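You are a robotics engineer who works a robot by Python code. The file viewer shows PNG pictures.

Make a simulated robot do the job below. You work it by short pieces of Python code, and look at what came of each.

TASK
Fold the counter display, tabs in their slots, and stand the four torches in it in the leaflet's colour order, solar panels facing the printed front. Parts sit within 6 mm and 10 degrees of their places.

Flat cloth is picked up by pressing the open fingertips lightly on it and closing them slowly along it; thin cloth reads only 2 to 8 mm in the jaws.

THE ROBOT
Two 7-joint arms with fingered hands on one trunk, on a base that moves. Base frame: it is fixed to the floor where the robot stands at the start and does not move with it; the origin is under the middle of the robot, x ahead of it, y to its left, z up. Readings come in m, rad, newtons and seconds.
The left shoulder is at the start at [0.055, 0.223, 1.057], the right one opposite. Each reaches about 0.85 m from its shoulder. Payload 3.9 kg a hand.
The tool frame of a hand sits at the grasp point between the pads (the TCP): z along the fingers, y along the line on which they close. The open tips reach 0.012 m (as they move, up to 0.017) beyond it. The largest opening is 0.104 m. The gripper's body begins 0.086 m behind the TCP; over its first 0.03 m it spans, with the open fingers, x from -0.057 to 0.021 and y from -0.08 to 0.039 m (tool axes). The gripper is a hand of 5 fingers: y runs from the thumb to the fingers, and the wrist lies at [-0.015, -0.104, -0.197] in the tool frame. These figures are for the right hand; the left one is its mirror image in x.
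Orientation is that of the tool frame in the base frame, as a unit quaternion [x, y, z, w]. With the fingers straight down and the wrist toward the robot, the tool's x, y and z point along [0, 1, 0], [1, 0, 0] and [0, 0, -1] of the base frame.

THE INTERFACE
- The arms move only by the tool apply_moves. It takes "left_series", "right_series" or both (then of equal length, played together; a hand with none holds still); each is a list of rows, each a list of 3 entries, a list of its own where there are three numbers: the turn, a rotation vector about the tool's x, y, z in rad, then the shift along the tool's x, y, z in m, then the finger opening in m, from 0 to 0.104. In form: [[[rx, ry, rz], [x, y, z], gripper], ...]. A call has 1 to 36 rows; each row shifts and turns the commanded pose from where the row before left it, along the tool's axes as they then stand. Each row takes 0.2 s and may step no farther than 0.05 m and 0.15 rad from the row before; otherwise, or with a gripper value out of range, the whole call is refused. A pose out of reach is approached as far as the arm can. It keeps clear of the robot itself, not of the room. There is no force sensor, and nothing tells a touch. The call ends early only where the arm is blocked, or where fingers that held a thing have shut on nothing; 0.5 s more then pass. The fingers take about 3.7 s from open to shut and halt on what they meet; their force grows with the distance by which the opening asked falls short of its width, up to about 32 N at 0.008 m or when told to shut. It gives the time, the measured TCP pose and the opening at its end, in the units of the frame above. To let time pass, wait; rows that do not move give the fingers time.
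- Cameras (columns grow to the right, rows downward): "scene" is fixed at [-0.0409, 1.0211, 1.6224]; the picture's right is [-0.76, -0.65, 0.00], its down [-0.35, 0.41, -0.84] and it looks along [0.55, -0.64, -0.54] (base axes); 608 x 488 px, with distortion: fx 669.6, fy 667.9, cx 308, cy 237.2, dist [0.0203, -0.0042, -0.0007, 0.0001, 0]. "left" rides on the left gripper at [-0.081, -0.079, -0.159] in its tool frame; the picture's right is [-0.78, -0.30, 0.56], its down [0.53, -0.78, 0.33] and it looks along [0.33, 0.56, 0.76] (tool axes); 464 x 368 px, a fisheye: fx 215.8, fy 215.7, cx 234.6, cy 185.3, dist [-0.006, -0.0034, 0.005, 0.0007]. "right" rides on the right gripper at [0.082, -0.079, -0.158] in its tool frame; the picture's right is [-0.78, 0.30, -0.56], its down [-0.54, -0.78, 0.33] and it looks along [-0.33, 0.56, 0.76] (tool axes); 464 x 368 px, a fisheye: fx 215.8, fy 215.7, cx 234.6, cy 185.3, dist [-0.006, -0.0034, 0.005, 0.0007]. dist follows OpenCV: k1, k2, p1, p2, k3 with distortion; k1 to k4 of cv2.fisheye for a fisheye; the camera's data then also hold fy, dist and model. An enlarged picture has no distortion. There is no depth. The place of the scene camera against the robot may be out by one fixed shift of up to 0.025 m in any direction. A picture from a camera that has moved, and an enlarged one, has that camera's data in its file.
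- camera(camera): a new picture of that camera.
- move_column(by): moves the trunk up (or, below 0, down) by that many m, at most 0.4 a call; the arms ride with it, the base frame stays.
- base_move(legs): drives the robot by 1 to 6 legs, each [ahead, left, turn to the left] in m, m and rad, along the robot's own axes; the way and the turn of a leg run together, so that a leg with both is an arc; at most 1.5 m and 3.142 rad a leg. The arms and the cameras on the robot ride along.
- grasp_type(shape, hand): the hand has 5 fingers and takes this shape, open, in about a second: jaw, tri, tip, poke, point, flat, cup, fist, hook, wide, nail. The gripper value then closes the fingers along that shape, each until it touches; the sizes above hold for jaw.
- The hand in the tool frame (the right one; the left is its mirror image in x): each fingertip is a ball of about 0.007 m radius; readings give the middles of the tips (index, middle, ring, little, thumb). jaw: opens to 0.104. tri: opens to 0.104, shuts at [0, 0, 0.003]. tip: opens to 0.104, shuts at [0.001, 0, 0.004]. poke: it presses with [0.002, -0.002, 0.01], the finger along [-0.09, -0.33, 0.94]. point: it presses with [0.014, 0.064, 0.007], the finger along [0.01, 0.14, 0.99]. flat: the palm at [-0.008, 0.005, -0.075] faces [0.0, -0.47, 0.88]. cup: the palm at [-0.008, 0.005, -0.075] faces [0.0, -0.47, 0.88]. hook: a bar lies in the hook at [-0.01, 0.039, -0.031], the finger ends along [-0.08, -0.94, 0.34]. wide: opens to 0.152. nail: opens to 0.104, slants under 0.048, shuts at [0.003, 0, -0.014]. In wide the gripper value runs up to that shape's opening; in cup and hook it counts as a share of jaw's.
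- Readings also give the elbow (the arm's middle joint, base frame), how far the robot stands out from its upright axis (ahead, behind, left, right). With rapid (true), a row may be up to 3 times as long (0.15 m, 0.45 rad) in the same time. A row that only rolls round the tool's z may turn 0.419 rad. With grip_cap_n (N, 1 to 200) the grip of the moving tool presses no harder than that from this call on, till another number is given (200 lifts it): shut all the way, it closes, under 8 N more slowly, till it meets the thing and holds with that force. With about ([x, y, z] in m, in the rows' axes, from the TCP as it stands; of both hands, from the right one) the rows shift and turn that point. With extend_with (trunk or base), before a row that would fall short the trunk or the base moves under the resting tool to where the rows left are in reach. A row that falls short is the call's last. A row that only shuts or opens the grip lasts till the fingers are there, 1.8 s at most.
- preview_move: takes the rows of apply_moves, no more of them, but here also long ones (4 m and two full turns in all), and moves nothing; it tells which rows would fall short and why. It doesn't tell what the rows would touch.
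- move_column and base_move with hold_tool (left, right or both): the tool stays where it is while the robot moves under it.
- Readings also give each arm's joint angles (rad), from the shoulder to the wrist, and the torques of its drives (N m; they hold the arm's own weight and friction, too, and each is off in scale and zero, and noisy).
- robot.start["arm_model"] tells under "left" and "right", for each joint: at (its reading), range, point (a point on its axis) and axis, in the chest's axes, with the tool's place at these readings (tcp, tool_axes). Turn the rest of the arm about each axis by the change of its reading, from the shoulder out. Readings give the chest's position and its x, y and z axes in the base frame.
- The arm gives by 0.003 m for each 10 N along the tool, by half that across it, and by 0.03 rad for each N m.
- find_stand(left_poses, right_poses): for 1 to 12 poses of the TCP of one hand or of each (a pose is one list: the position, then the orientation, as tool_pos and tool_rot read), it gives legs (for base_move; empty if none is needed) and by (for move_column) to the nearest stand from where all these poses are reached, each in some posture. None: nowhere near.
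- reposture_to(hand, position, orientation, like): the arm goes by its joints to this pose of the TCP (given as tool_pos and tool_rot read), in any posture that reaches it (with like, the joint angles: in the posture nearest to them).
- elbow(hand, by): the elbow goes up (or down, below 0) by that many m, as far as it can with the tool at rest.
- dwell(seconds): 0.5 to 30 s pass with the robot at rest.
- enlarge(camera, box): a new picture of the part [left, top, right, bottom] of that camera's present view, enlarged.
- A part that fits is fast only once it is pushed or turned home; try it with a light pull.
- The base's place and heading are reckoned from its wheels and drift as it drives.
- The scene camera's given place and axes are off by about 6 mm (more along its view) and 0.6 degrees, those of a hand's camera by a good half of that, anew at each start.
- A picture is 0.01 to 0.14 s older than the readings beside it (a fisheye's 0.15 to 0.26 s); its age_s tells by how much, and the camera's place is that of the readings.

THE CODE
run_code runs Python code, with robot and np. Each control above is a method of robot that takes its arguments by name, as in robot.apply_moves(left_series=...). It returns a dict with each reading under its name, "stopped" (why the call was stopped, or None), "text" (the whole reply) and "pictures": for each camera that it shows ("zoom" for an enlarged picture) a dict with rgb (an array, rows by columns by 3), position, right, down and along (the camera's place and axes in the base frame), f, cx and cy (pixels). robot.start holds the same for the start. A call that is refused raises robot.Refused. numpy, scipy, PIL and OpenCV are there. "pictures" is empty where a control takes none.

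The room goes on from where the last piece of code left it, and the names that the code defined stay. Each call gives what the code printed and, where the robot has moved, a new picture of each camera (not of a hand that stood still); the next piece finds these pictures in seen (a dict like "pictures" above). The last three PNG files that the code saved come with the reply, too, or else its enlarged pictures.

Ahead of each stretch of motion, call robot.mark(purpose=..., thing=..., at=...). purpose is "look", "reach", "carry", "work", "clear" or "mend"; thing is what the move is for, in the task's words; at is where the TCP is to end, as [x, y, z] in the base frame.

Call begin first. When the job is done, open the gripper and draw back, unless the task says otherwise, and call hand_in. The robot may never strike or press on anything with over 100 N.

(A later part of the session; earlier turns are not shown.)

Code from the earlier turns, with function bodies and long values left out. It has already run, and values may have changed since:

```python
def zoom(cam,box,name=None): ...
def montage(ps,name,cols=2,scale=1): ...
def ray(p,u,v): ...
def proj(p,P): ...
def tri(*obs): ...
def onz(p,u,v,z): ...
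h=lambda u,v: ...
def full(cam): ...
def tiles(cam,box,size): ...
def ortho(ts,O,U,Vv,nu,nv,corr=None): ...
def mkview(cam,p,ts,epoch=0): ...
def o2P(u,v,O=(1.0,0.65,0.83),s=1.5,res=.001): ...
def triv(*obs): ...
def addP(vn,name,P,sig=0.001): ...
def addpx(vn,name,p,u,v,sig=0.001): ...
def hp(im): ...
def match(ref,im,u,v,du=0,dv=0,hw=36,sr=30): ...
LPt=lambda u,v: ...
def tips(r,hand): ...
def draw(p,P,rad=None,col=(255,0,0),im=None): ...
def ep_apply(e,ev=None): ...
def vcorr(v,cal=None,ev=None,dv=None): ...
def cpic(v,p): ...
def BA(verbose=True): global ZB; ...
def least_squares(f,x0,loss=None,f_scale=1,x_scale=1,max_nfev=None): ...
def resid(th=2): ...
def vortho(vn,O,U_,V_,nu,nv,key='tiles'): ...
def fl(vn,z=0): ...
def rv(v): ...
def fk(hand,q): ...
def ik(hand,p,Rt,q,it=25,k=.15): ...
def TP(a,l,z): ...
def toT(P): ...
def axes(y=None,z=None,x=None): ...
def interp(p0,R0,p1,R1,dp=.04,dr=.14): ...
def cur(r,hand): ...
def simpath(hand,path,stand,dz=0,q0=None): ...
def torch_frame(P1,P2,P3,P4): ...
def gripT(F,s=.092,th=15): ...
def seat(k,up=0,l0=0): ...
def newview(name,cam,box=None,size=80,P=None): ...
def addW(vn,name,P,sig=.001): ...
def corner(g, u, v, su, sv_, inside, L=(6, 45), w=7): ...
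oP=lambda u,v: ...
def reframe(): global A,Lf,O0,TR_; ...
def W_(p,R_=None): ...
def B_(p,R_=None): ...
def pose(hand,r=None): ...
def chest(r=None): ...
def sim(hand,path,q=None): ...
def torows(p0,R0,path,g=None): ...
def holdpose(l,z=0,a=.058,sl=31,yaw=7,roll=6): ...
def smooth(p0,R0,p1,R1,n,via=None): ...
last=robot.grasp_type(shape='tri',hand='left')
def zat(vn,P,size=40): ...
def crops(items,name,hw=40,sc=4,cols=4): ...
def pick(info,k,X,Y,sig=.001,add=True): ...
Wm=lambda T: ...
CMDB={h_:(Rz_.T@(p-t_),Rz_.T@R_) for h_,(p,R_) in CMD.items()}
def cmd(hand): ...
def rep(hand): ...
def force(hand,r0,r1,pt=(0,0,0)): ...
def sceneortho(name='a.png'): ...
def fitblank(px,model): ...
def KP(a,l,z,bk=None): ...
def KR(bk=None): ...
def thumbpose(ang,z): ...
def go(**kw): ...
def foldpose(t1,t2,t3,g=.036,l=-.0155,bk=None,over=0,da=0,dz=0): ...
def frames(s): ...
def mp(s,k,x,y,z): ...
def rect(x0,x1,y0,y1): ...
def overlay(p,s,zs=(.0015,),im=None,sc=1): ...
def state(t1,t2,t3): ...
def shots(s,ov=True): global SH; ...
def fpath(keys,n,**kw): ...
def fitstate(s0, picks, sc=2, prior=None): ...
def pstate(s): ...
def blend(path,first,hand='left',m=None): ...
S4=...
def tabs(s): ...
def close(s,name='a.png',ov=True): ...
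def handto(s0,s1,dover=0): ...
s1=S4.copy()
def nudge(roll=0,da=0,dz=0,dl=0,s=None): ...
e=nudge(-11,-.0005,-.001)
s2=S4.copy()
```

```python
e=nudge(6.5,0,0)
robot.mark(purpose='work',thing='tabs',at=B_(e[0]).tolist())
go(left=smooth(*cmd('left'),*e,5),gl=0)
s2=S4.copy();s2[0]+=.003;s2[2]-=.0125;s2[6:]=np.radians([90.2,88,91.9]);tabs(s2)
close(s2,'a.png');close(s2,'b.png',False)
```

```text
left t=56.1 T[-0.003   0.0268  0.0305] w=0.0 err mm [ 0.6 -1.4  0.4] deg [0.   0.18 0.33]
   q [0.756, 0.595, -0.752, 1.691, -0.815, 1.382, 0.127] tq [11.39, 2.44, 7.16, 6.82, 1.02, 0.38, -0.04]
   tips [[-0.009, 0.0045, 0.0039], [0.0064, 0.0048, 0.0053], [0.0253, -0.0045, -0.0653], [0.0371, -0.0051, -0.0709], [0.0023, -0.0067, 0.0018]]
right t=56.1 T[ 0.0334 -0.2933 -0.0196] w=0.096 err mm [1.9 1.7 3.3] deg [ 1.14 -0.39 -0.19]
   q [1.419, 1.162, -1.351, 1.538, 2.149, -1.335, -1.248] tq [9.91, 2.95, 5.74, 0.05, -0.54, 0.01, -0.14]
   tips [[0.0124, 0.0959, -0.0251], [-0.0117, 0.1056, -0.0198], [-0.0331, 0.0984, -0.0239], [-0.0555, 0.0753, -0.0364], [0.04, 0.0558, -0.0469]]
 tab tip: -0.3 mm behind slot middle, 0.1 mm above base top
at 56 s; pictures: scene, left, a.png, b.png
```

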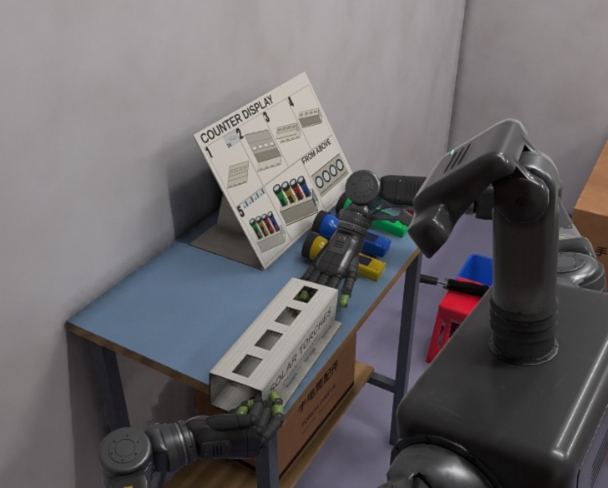

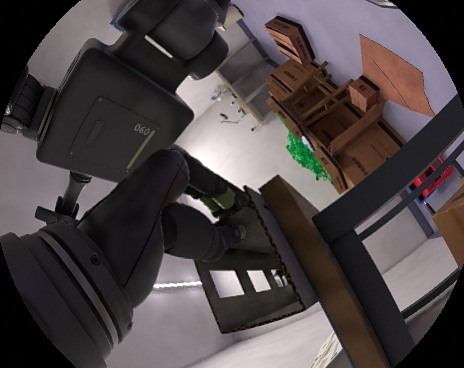

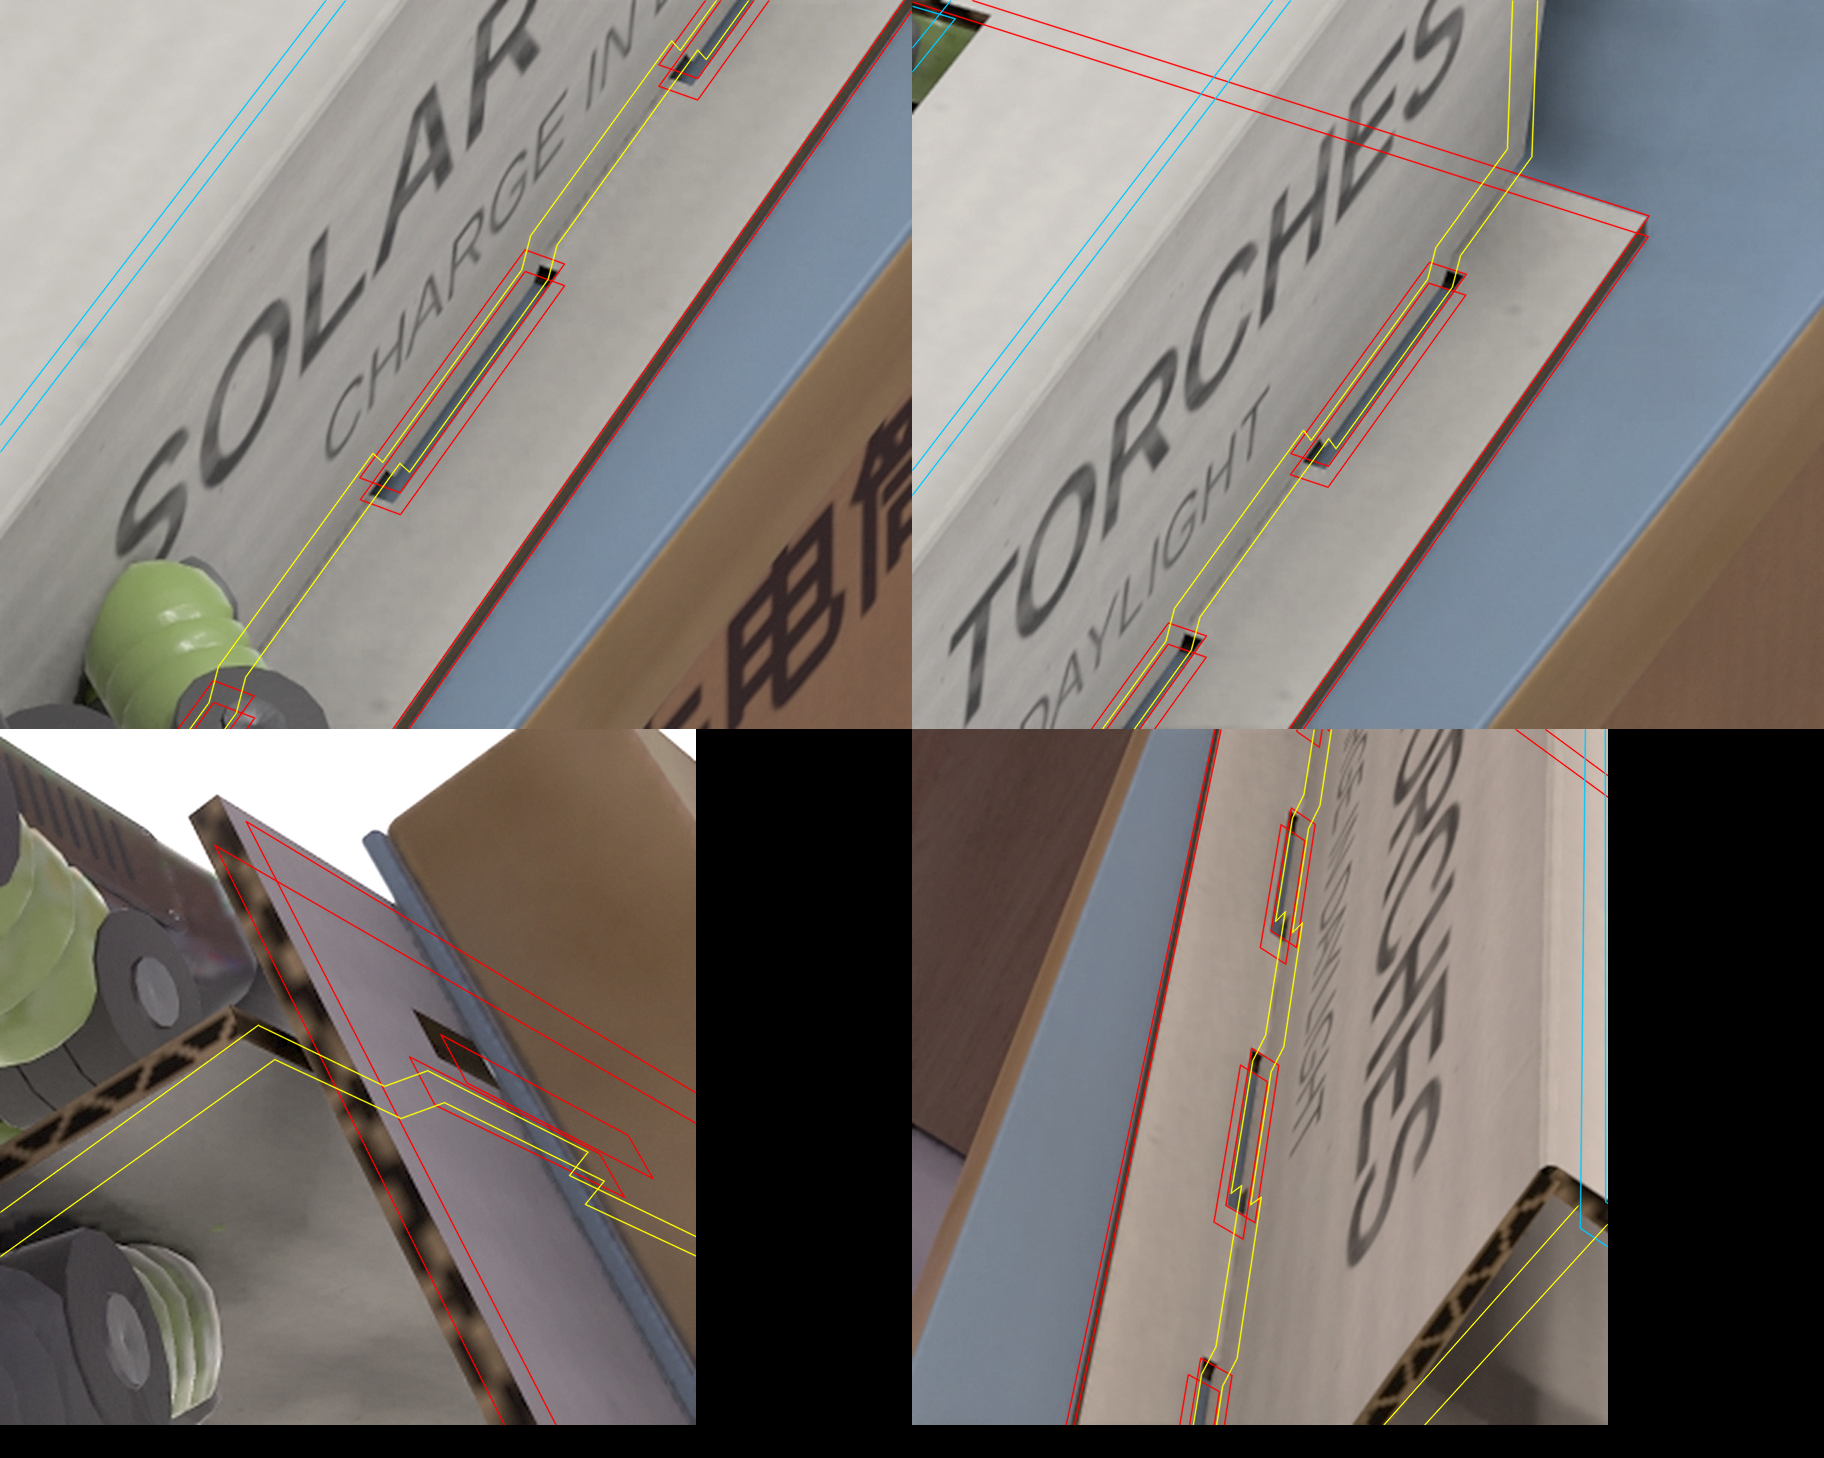

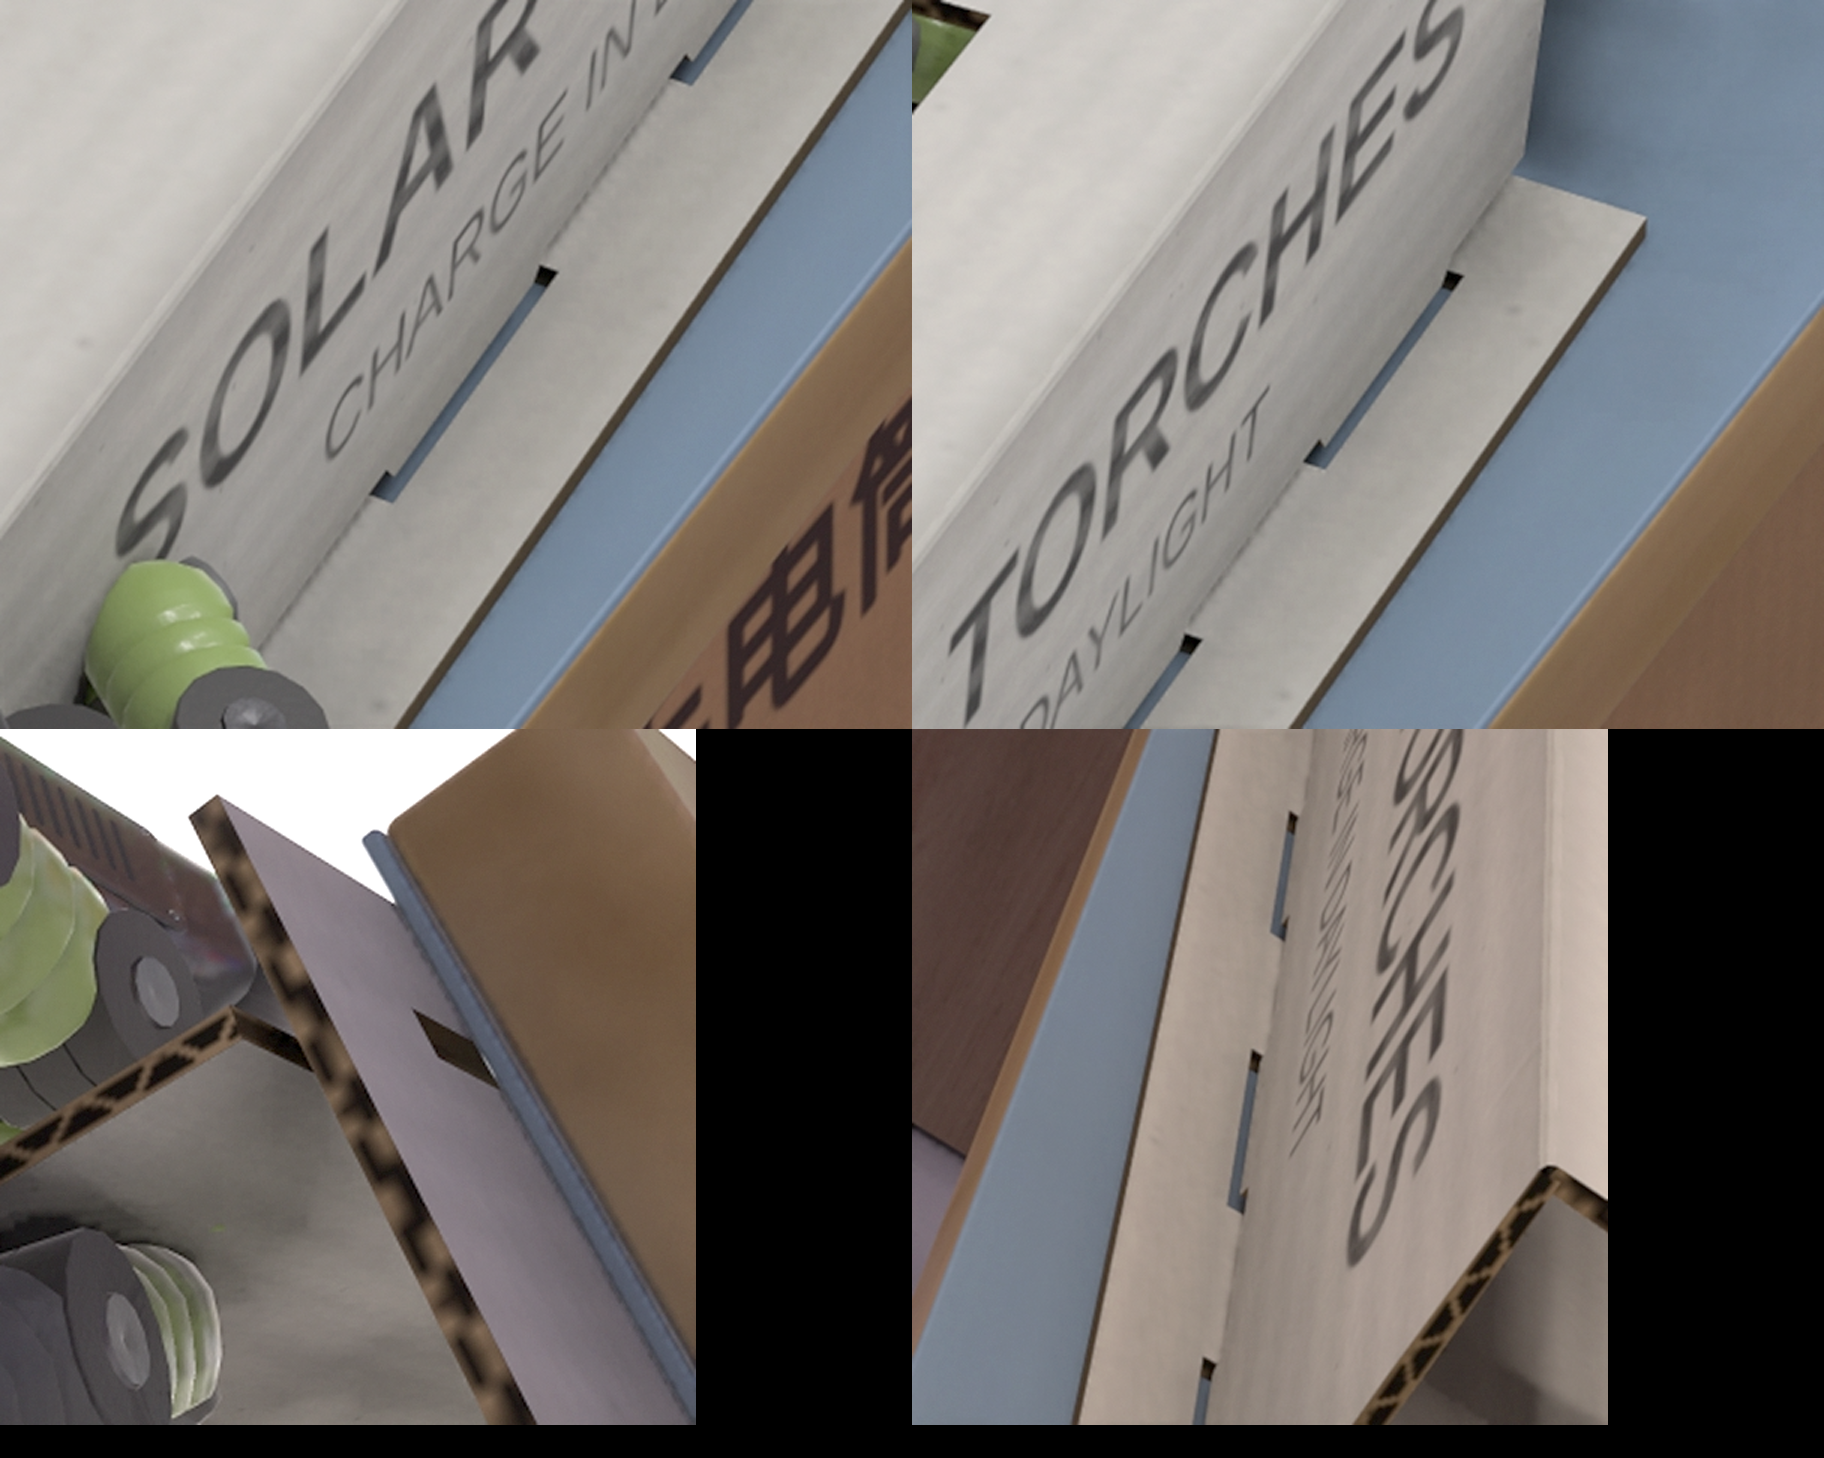

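```python
e1=nudge(-1.3,0,-.0008);e=nudge(-1.8,0,-.0055)
robot.mark(purpose='work',thing='tabs',at=B_(e[0]).tolist())
r5=last
go(left=[e1]+smooth(*e1,*e,5),gl=0)
print(force('left',r5,last))
s2[6:]=np.radians([90,90,90]);tabs(s2)
close(s2,'b.png',False)
```

```text
left t=57.8 T[-0.0038  0.0267  0.0279] w=0.0 err mm [-0.2 -1.6  3.3] deg [-0.06 -0.28  0.36]
   q [0.745, 0.59, -0.756, 1.679, -0.805, 1.384, 0.127] tq [9.41, 2.61, 4.48, 4.03, 0.04, 0.2, 0.14]
   tips [[-0.0084, 0.0034, 0.0025], [0.0069, 0.0043, 0.0035], [0.0253, -0.0045, -0.0653], [0.0371, -0.0051, -0.0709], [0.0023, -0.0067, 0.0018]]
right t=57.8 T[ 0.0332 -0.2934 -0.0193] w=0.096 err mm [1.7 1.6 3.6] deg [ 1.13 -0.39 -0.31]
   q [1.417, 1.162, -1.351, 1.536, 2.15, -1.335, -1.25] tq [9.99, 2.33, 5.34, -0.12, -0.58, -0.01, -0.18]
   tips [[0.0124, 0.0959, -0.0251], [-0.0106, 0.1055, -0.0187], [-0.0331, 0.0984, -0.0239], [-0.0555, 0.0753, -0.0364], [0.04, 0.0558, -0.0469]]
[-0.7536  2.426   5.4938]
 tab tip: -0.3 mm behind slot middle, -2.7 mm above base top
at 58 s; pictures: scene, left, b.png
```

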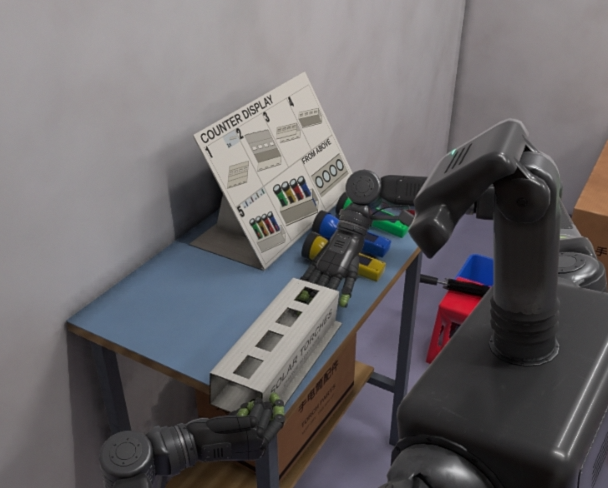

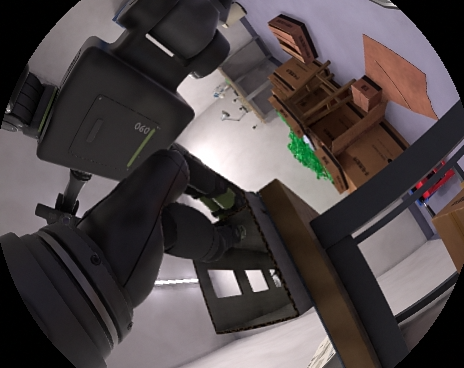

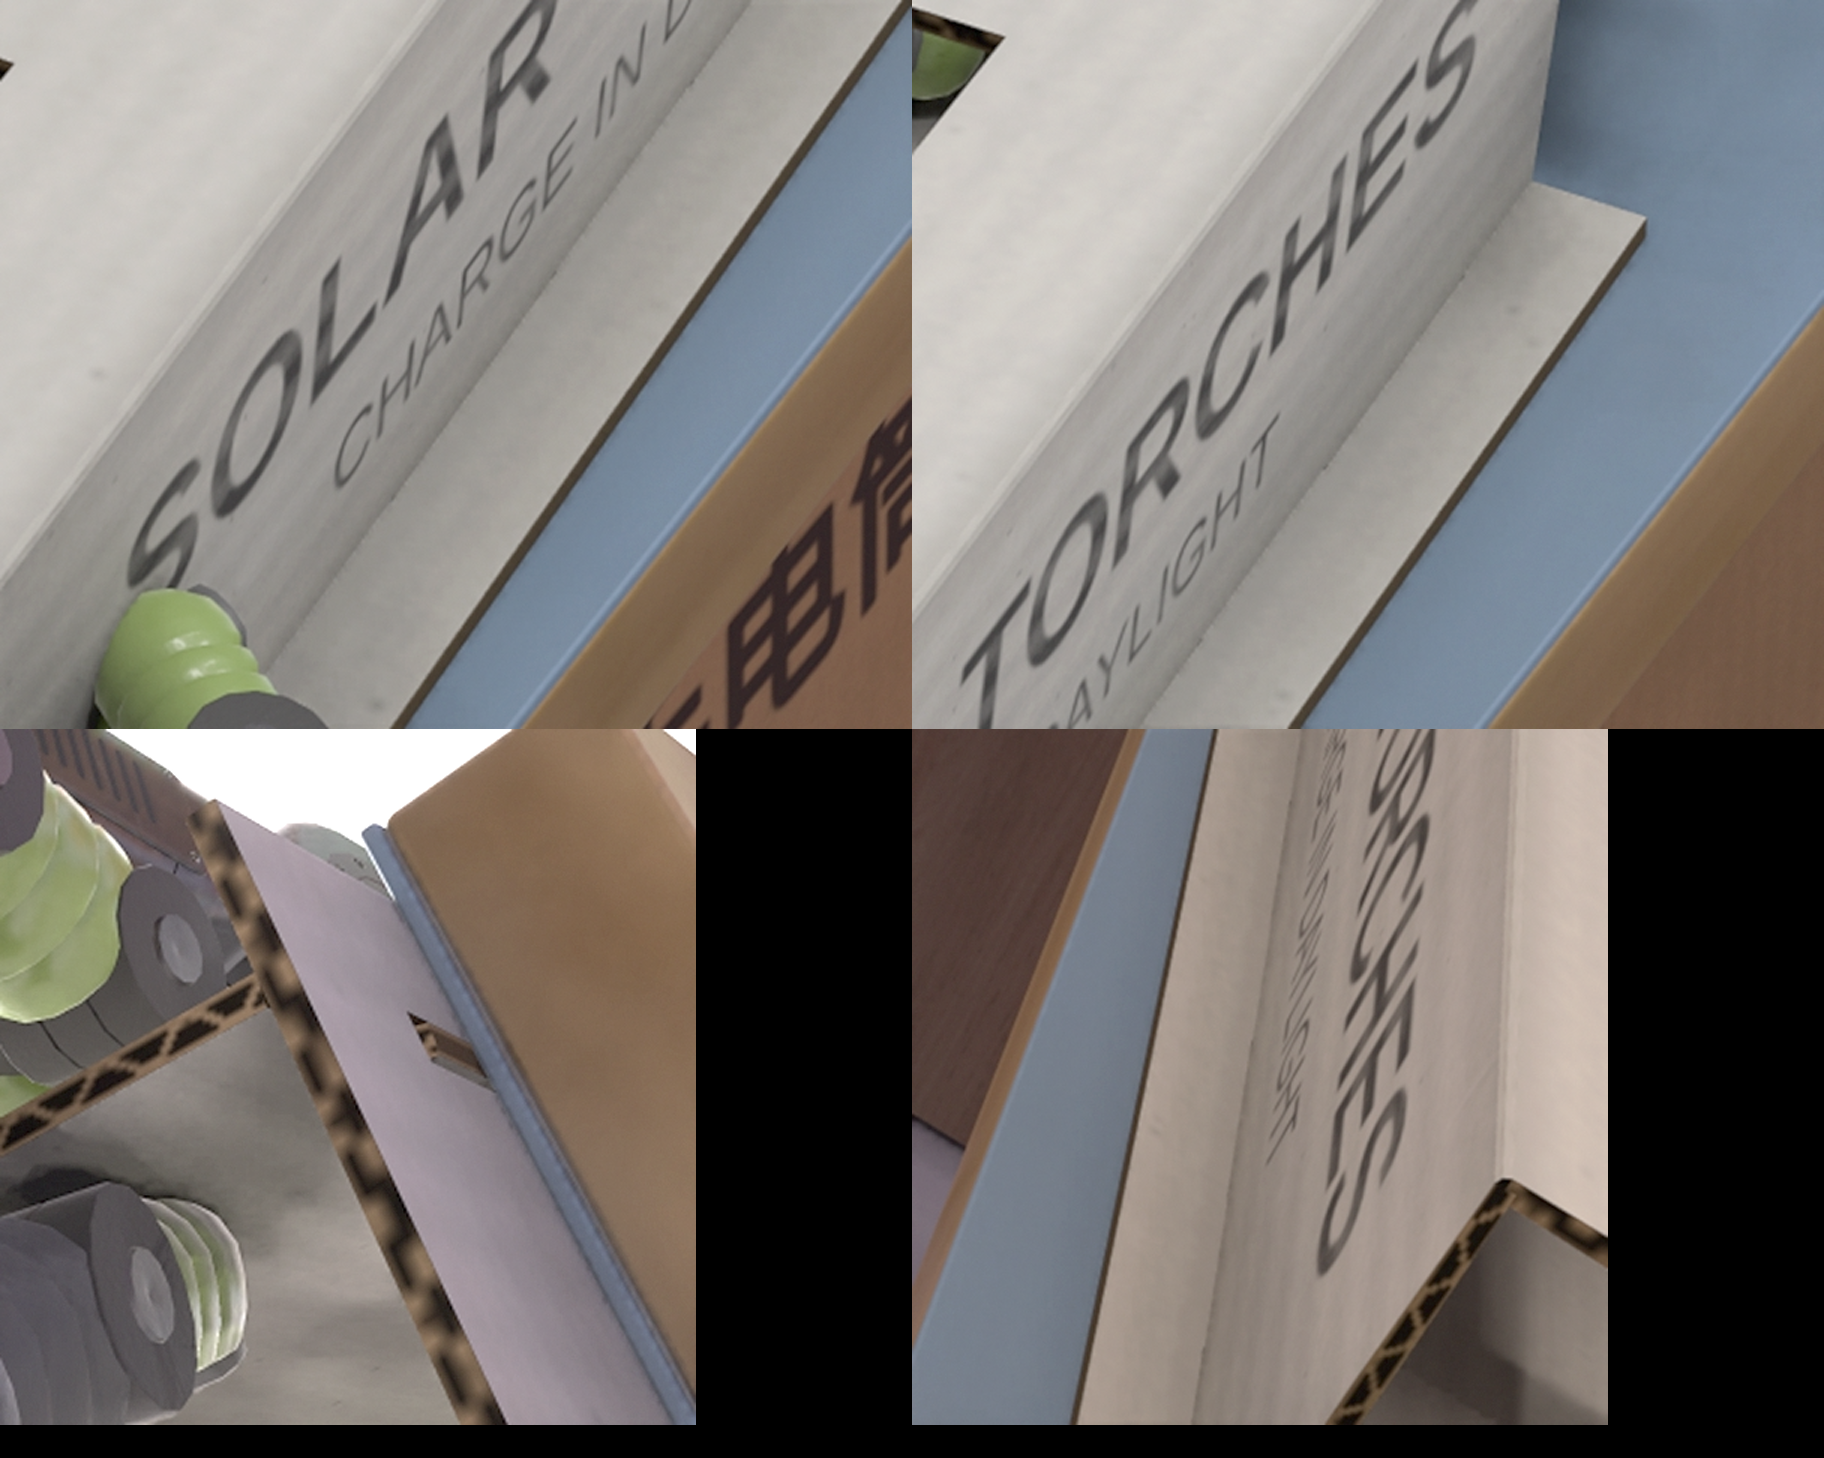

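```python
e1=nudge(0,0,-.0025);e=nudge(0,0,.0065)
robot.mark(purpose='work',thing='tabs',at=B_(e[0]).tolist())
go(left=smooth(*cmd('left'),*e1,2)+[e1]+smooth(*e1,*e,5),gl=0)
print(force('left',r5,last))
close(s2,'b.png',False)
```

```text
left t=60.0 T[-0.0055  0.0271  0.0333] w=0.0 err mm [-1.9 -1.1  2.2] deg [ 0.18 -0.18  0.38]
   q [0.752, 0.595, -0.752, 1.695, -0.801, 1.377, 0.147] tq [11.54, 2.73, 6.65, 6.36, 0.93, -0.03, -0.03]
   tips [[-0.0086, 0.0039, 0.0042], [0.0082, 0.0037, 0.0036], [0.0253, -0.0045, -0.0653], [0.0371, -0.0051, -0.0709], [-0.0001, -0.0064, 0.0023]]
right t=60.0 T[ 0.0334 -0.2938 -0.0195] w=0.096 err mm [1.9 1.2 3.4] deg [ 1.13 -0.39 -0.31]
   q [1.419, 1.162, -1.351, 1.538, 2.15, -1.335, -1.248] tq [10.07, 2.28, 5.01, 0.59, -0.44, 0.05, -0.14]
   tips [[0.0124, 0.0959, -0.0251], [-0.0095, 0.1063, -0.0196], [-0.0331, 0.0984, -0.0239], [-0.0555, 0.0753, -0.0364], [0.04, 0.0558, -0.0469]]
[-1.1652  1.7726  0.4456]
at 60 s; pictures: scene, left, b.png
```

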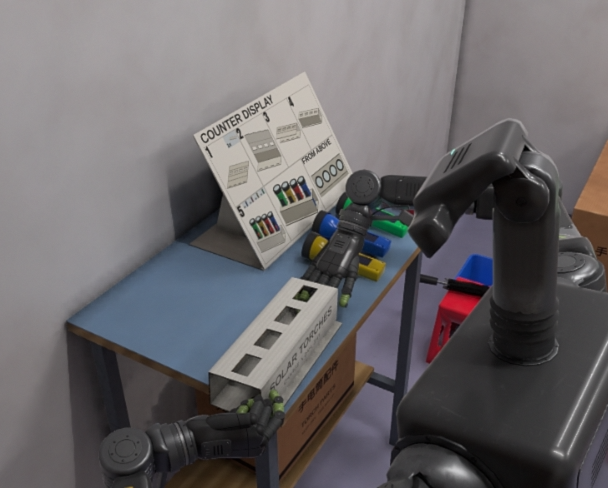

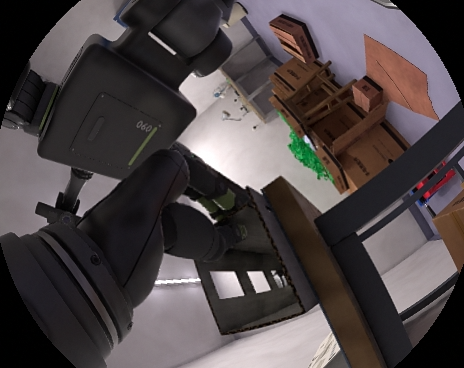

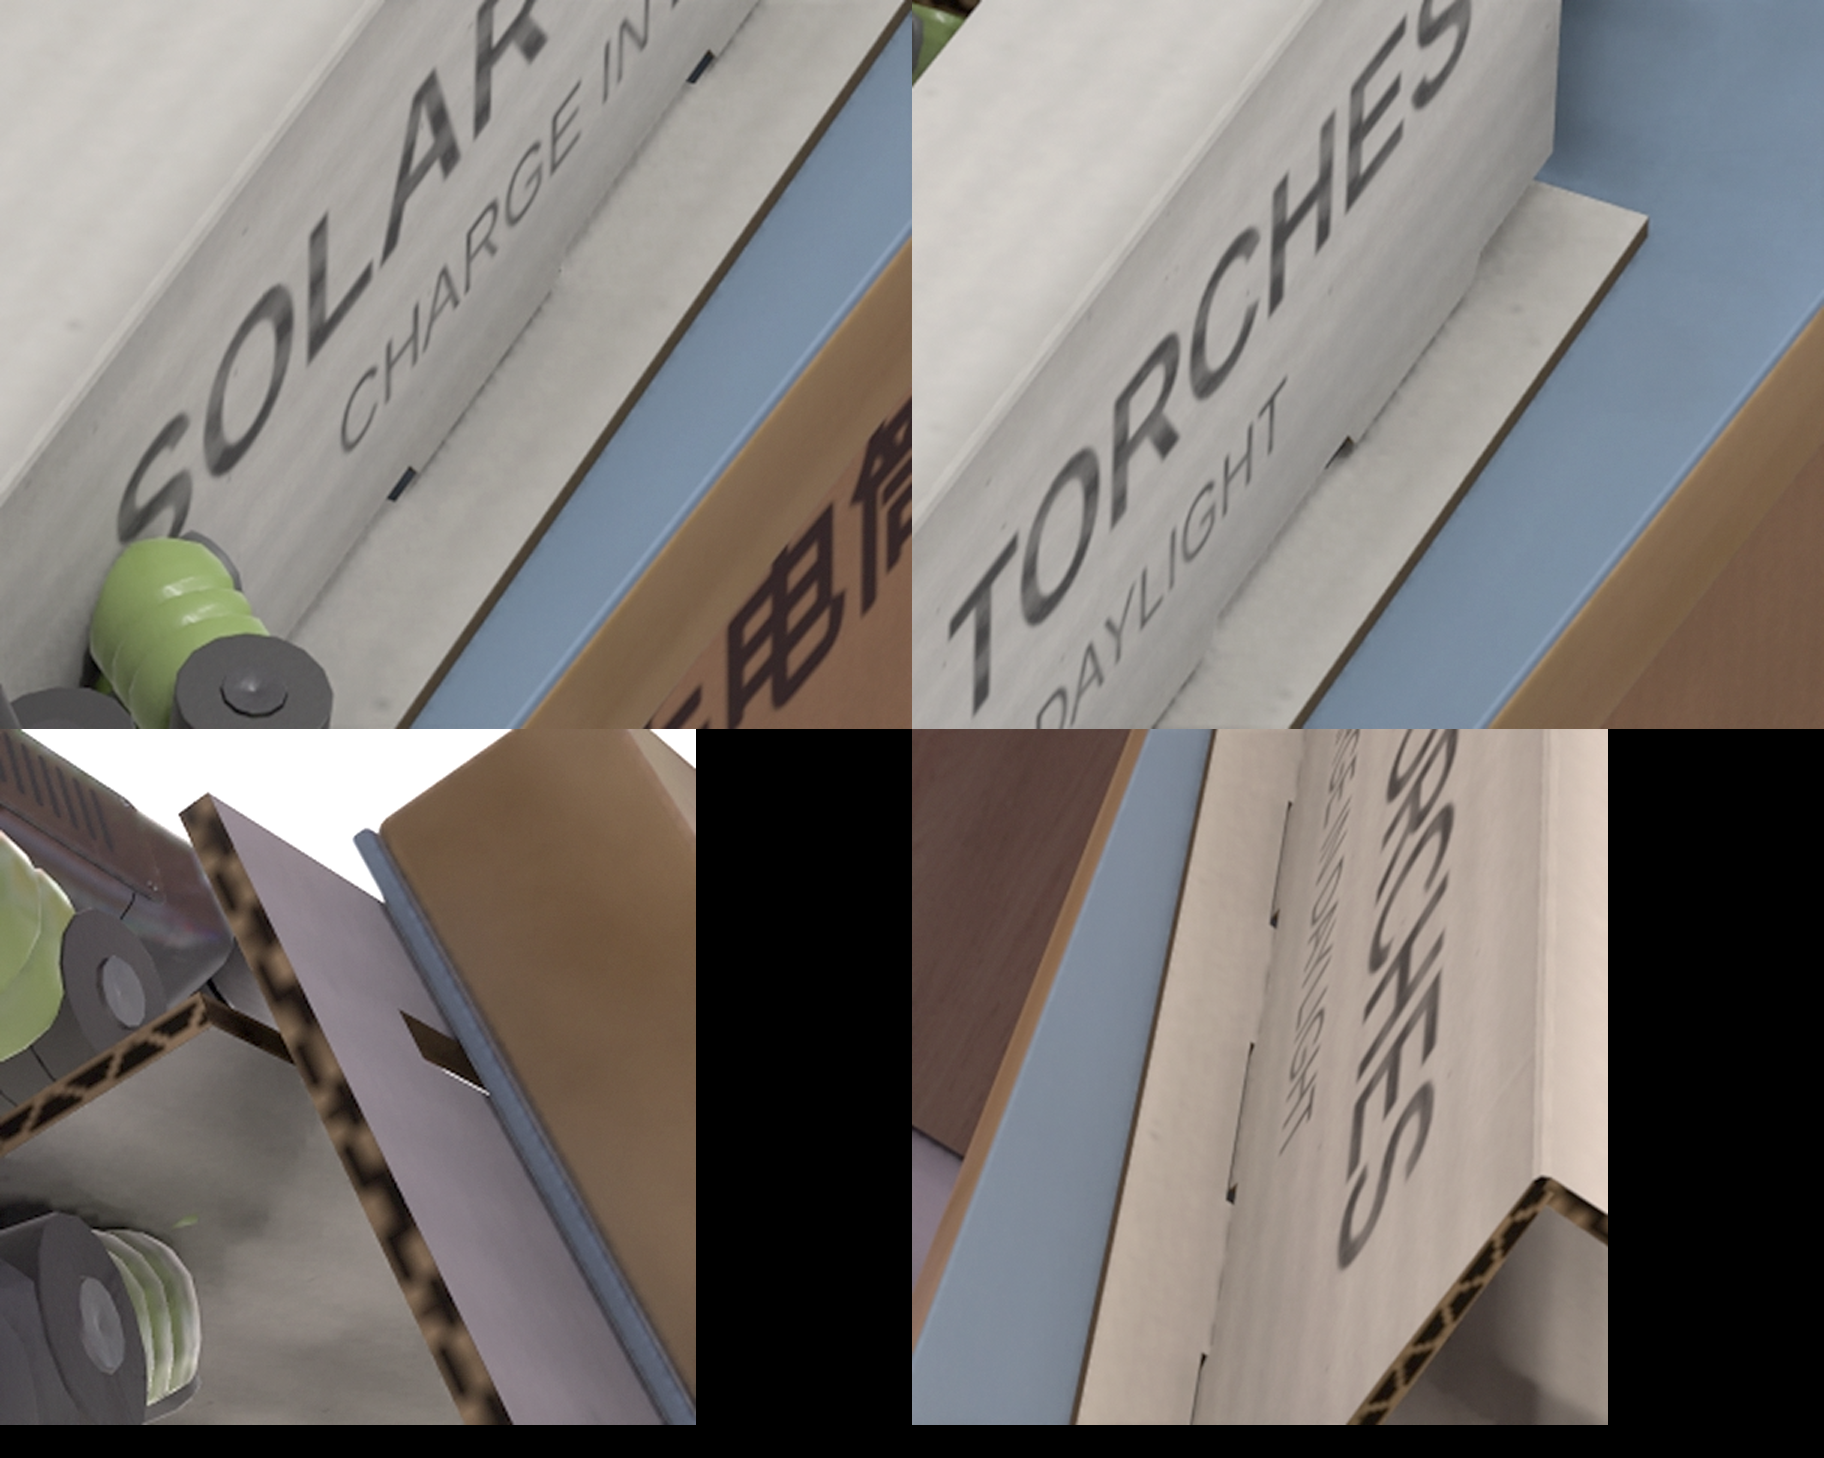

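```python
e1=nudge(2.2,.0005,-.0005);e=nudge(2.0,.0005,-.0075)
robot.mark(purpose='work',thing='tabs',at=B_(e[0]).tolist())
go(left=smooth(*cmd('left'),*e1,2)+smooth(*e1,*e,6),gl=0)
print(force('left',r5,last))
close(s2,'b.png',False)
```

```text
left t=62.1 T[-0.0036  0.0275  0.031 ] w=0.0 err mm [-0.5 -0.7  7.4] deg [-0.41 -0.51  0.21]
   q [0.756, 0.593, -0.752, 1.689, -0.82, 1.384, 0.112] tq [7.61, 3.68, 2.08, 2.71, -0.92, 0.93, 0.38]
   tips [[-0.0084, 0.0041, 0.0044], [0.0082, 0.0037, 0.0036], [0.0253, -0.0045, -0.0653], [0.0371, -0.0051, -0.0709], [-0.0008, -0.0088, 0.0032]]
right t=62.1 T[ 0.0331 -0.2934 -0.0197] w=0.096 err mm [1.6 1.6 3.2] deg [ 1.02 -0.37 -0.3 ]
   q [1.417, 1.161, -1.351, 1.536, 2.147, -1.335, -1.248] tq [10.61, 3.06, 5.45, 0.17, -0.34, -0.07, -0.16]
   tips [[0.0124, 0.0959, -0.0251], [-0.0111, 0.106, -0.0207], [-0.0331, 0.0984, -0.0239], [-0.0555, 0.0753, -0.0364], [0.04, 0.0558, -0.0469]]
[ 1.0547  1.274  10.9405]
at 62 s; pictures: scene, left, b.png
```

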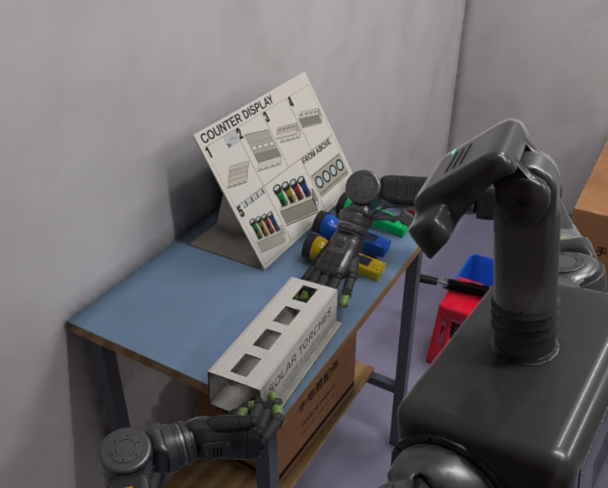

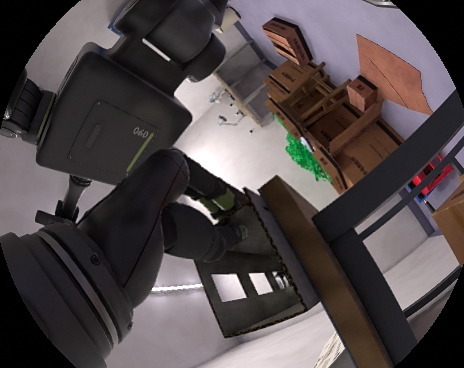

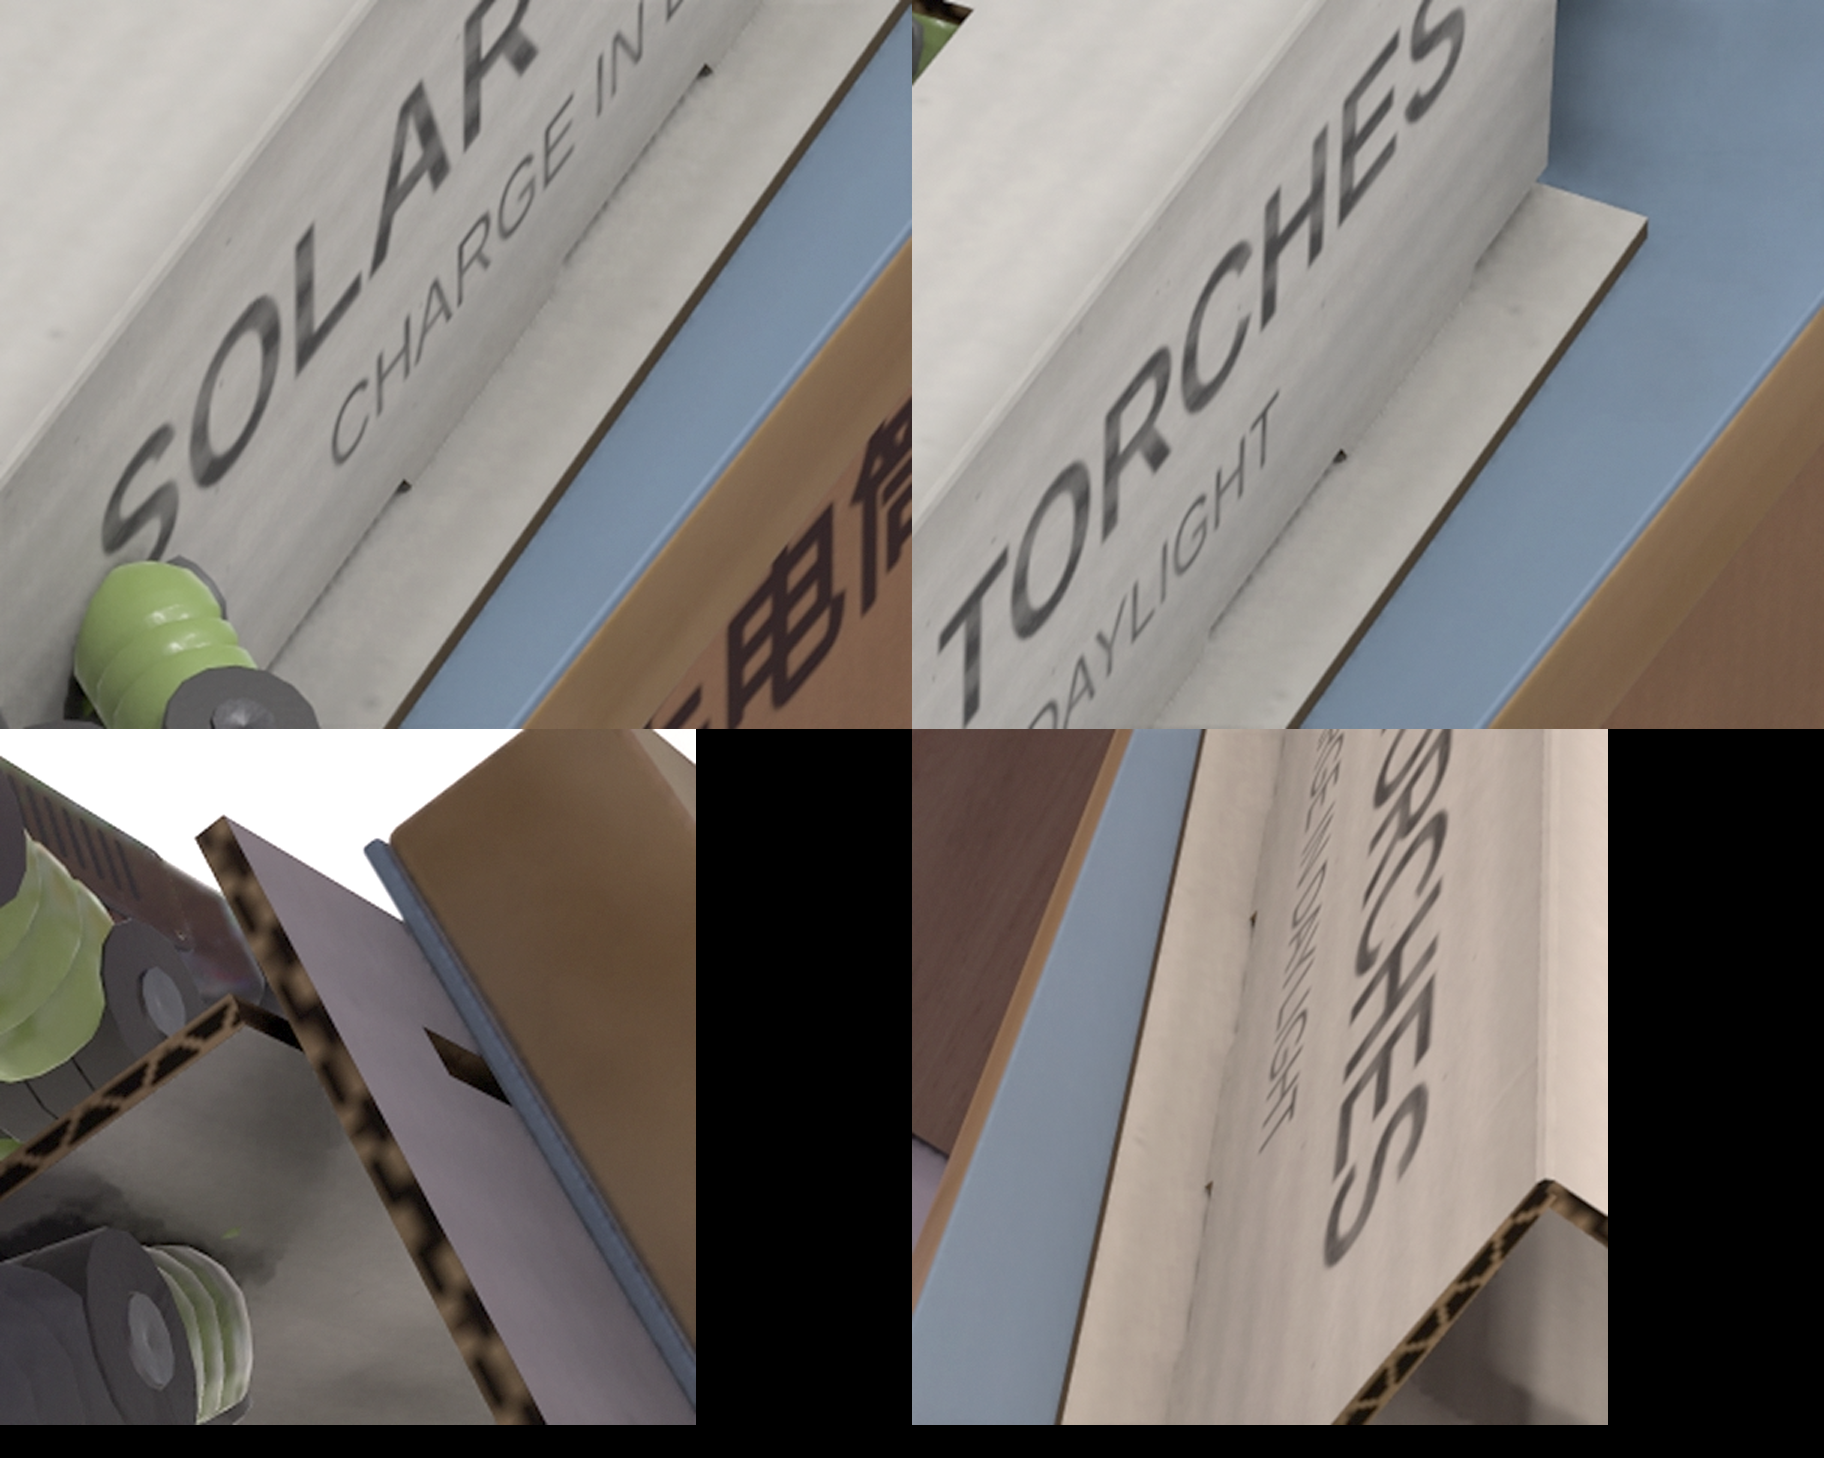

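```python
e1=nudge(2.5,0,.013);e=nudge(5,.0005,.0068)
robot.mark(purpose='mend',thing='tabs',at=B_(e[0]).tolist())
go(left=smooth(*cmd('left'),*e1,4)+smooth(*e1,*e,4),gl=0)
print(force('left',r5,last))
close(s2,'b.png',False)
```

```text
left t=64.2 T[-0.0036  0.0272  0.0319] w=0.0 err mm [-0.9 -1.1  1.5] deg [0.3  0.26 0.32]
   q [0.77, 0.606, -0.754, 1.719, -0.86, 1.375, 0.096] tq [11.21, 1.64, 6.62, 5.43, 0.75, -0.13, -0.12]
   tips [[-0.0085, 0.0048, 0.0043], [0.0071, 0.0038, 0.004], [0.0253, -0.0045, -0.0653], [0.0371, -0.0051, -0.0709], [-0.0017, -0.0069, 0.0022]]
right t=64.2 T[ 0.0335 -0.2938 -0.0192] w=0.096 err mm [2.  1.2 3.7] deg [ 1.24 -0.41 -0.32]
   q [1.417, 1.162, -1.349, 1.536, 2.15, -1.335, -1.25] tq [9.92, 2.66, 5.41, 0.06, -0.4, 0.15, -0.13]
   tips [[0.0124, 0.0959, -0.0251], [-0.0108, 0.106, -0.0193], [-0.0331, 0.0984, -0.0239], [-0.0555, 0.0753, -0.0364], [0.04, 0.0558, -0.0469]]
[-1.7226  2.7392  1.1453]
at 64 s; pictures: scene, left, b.png
```

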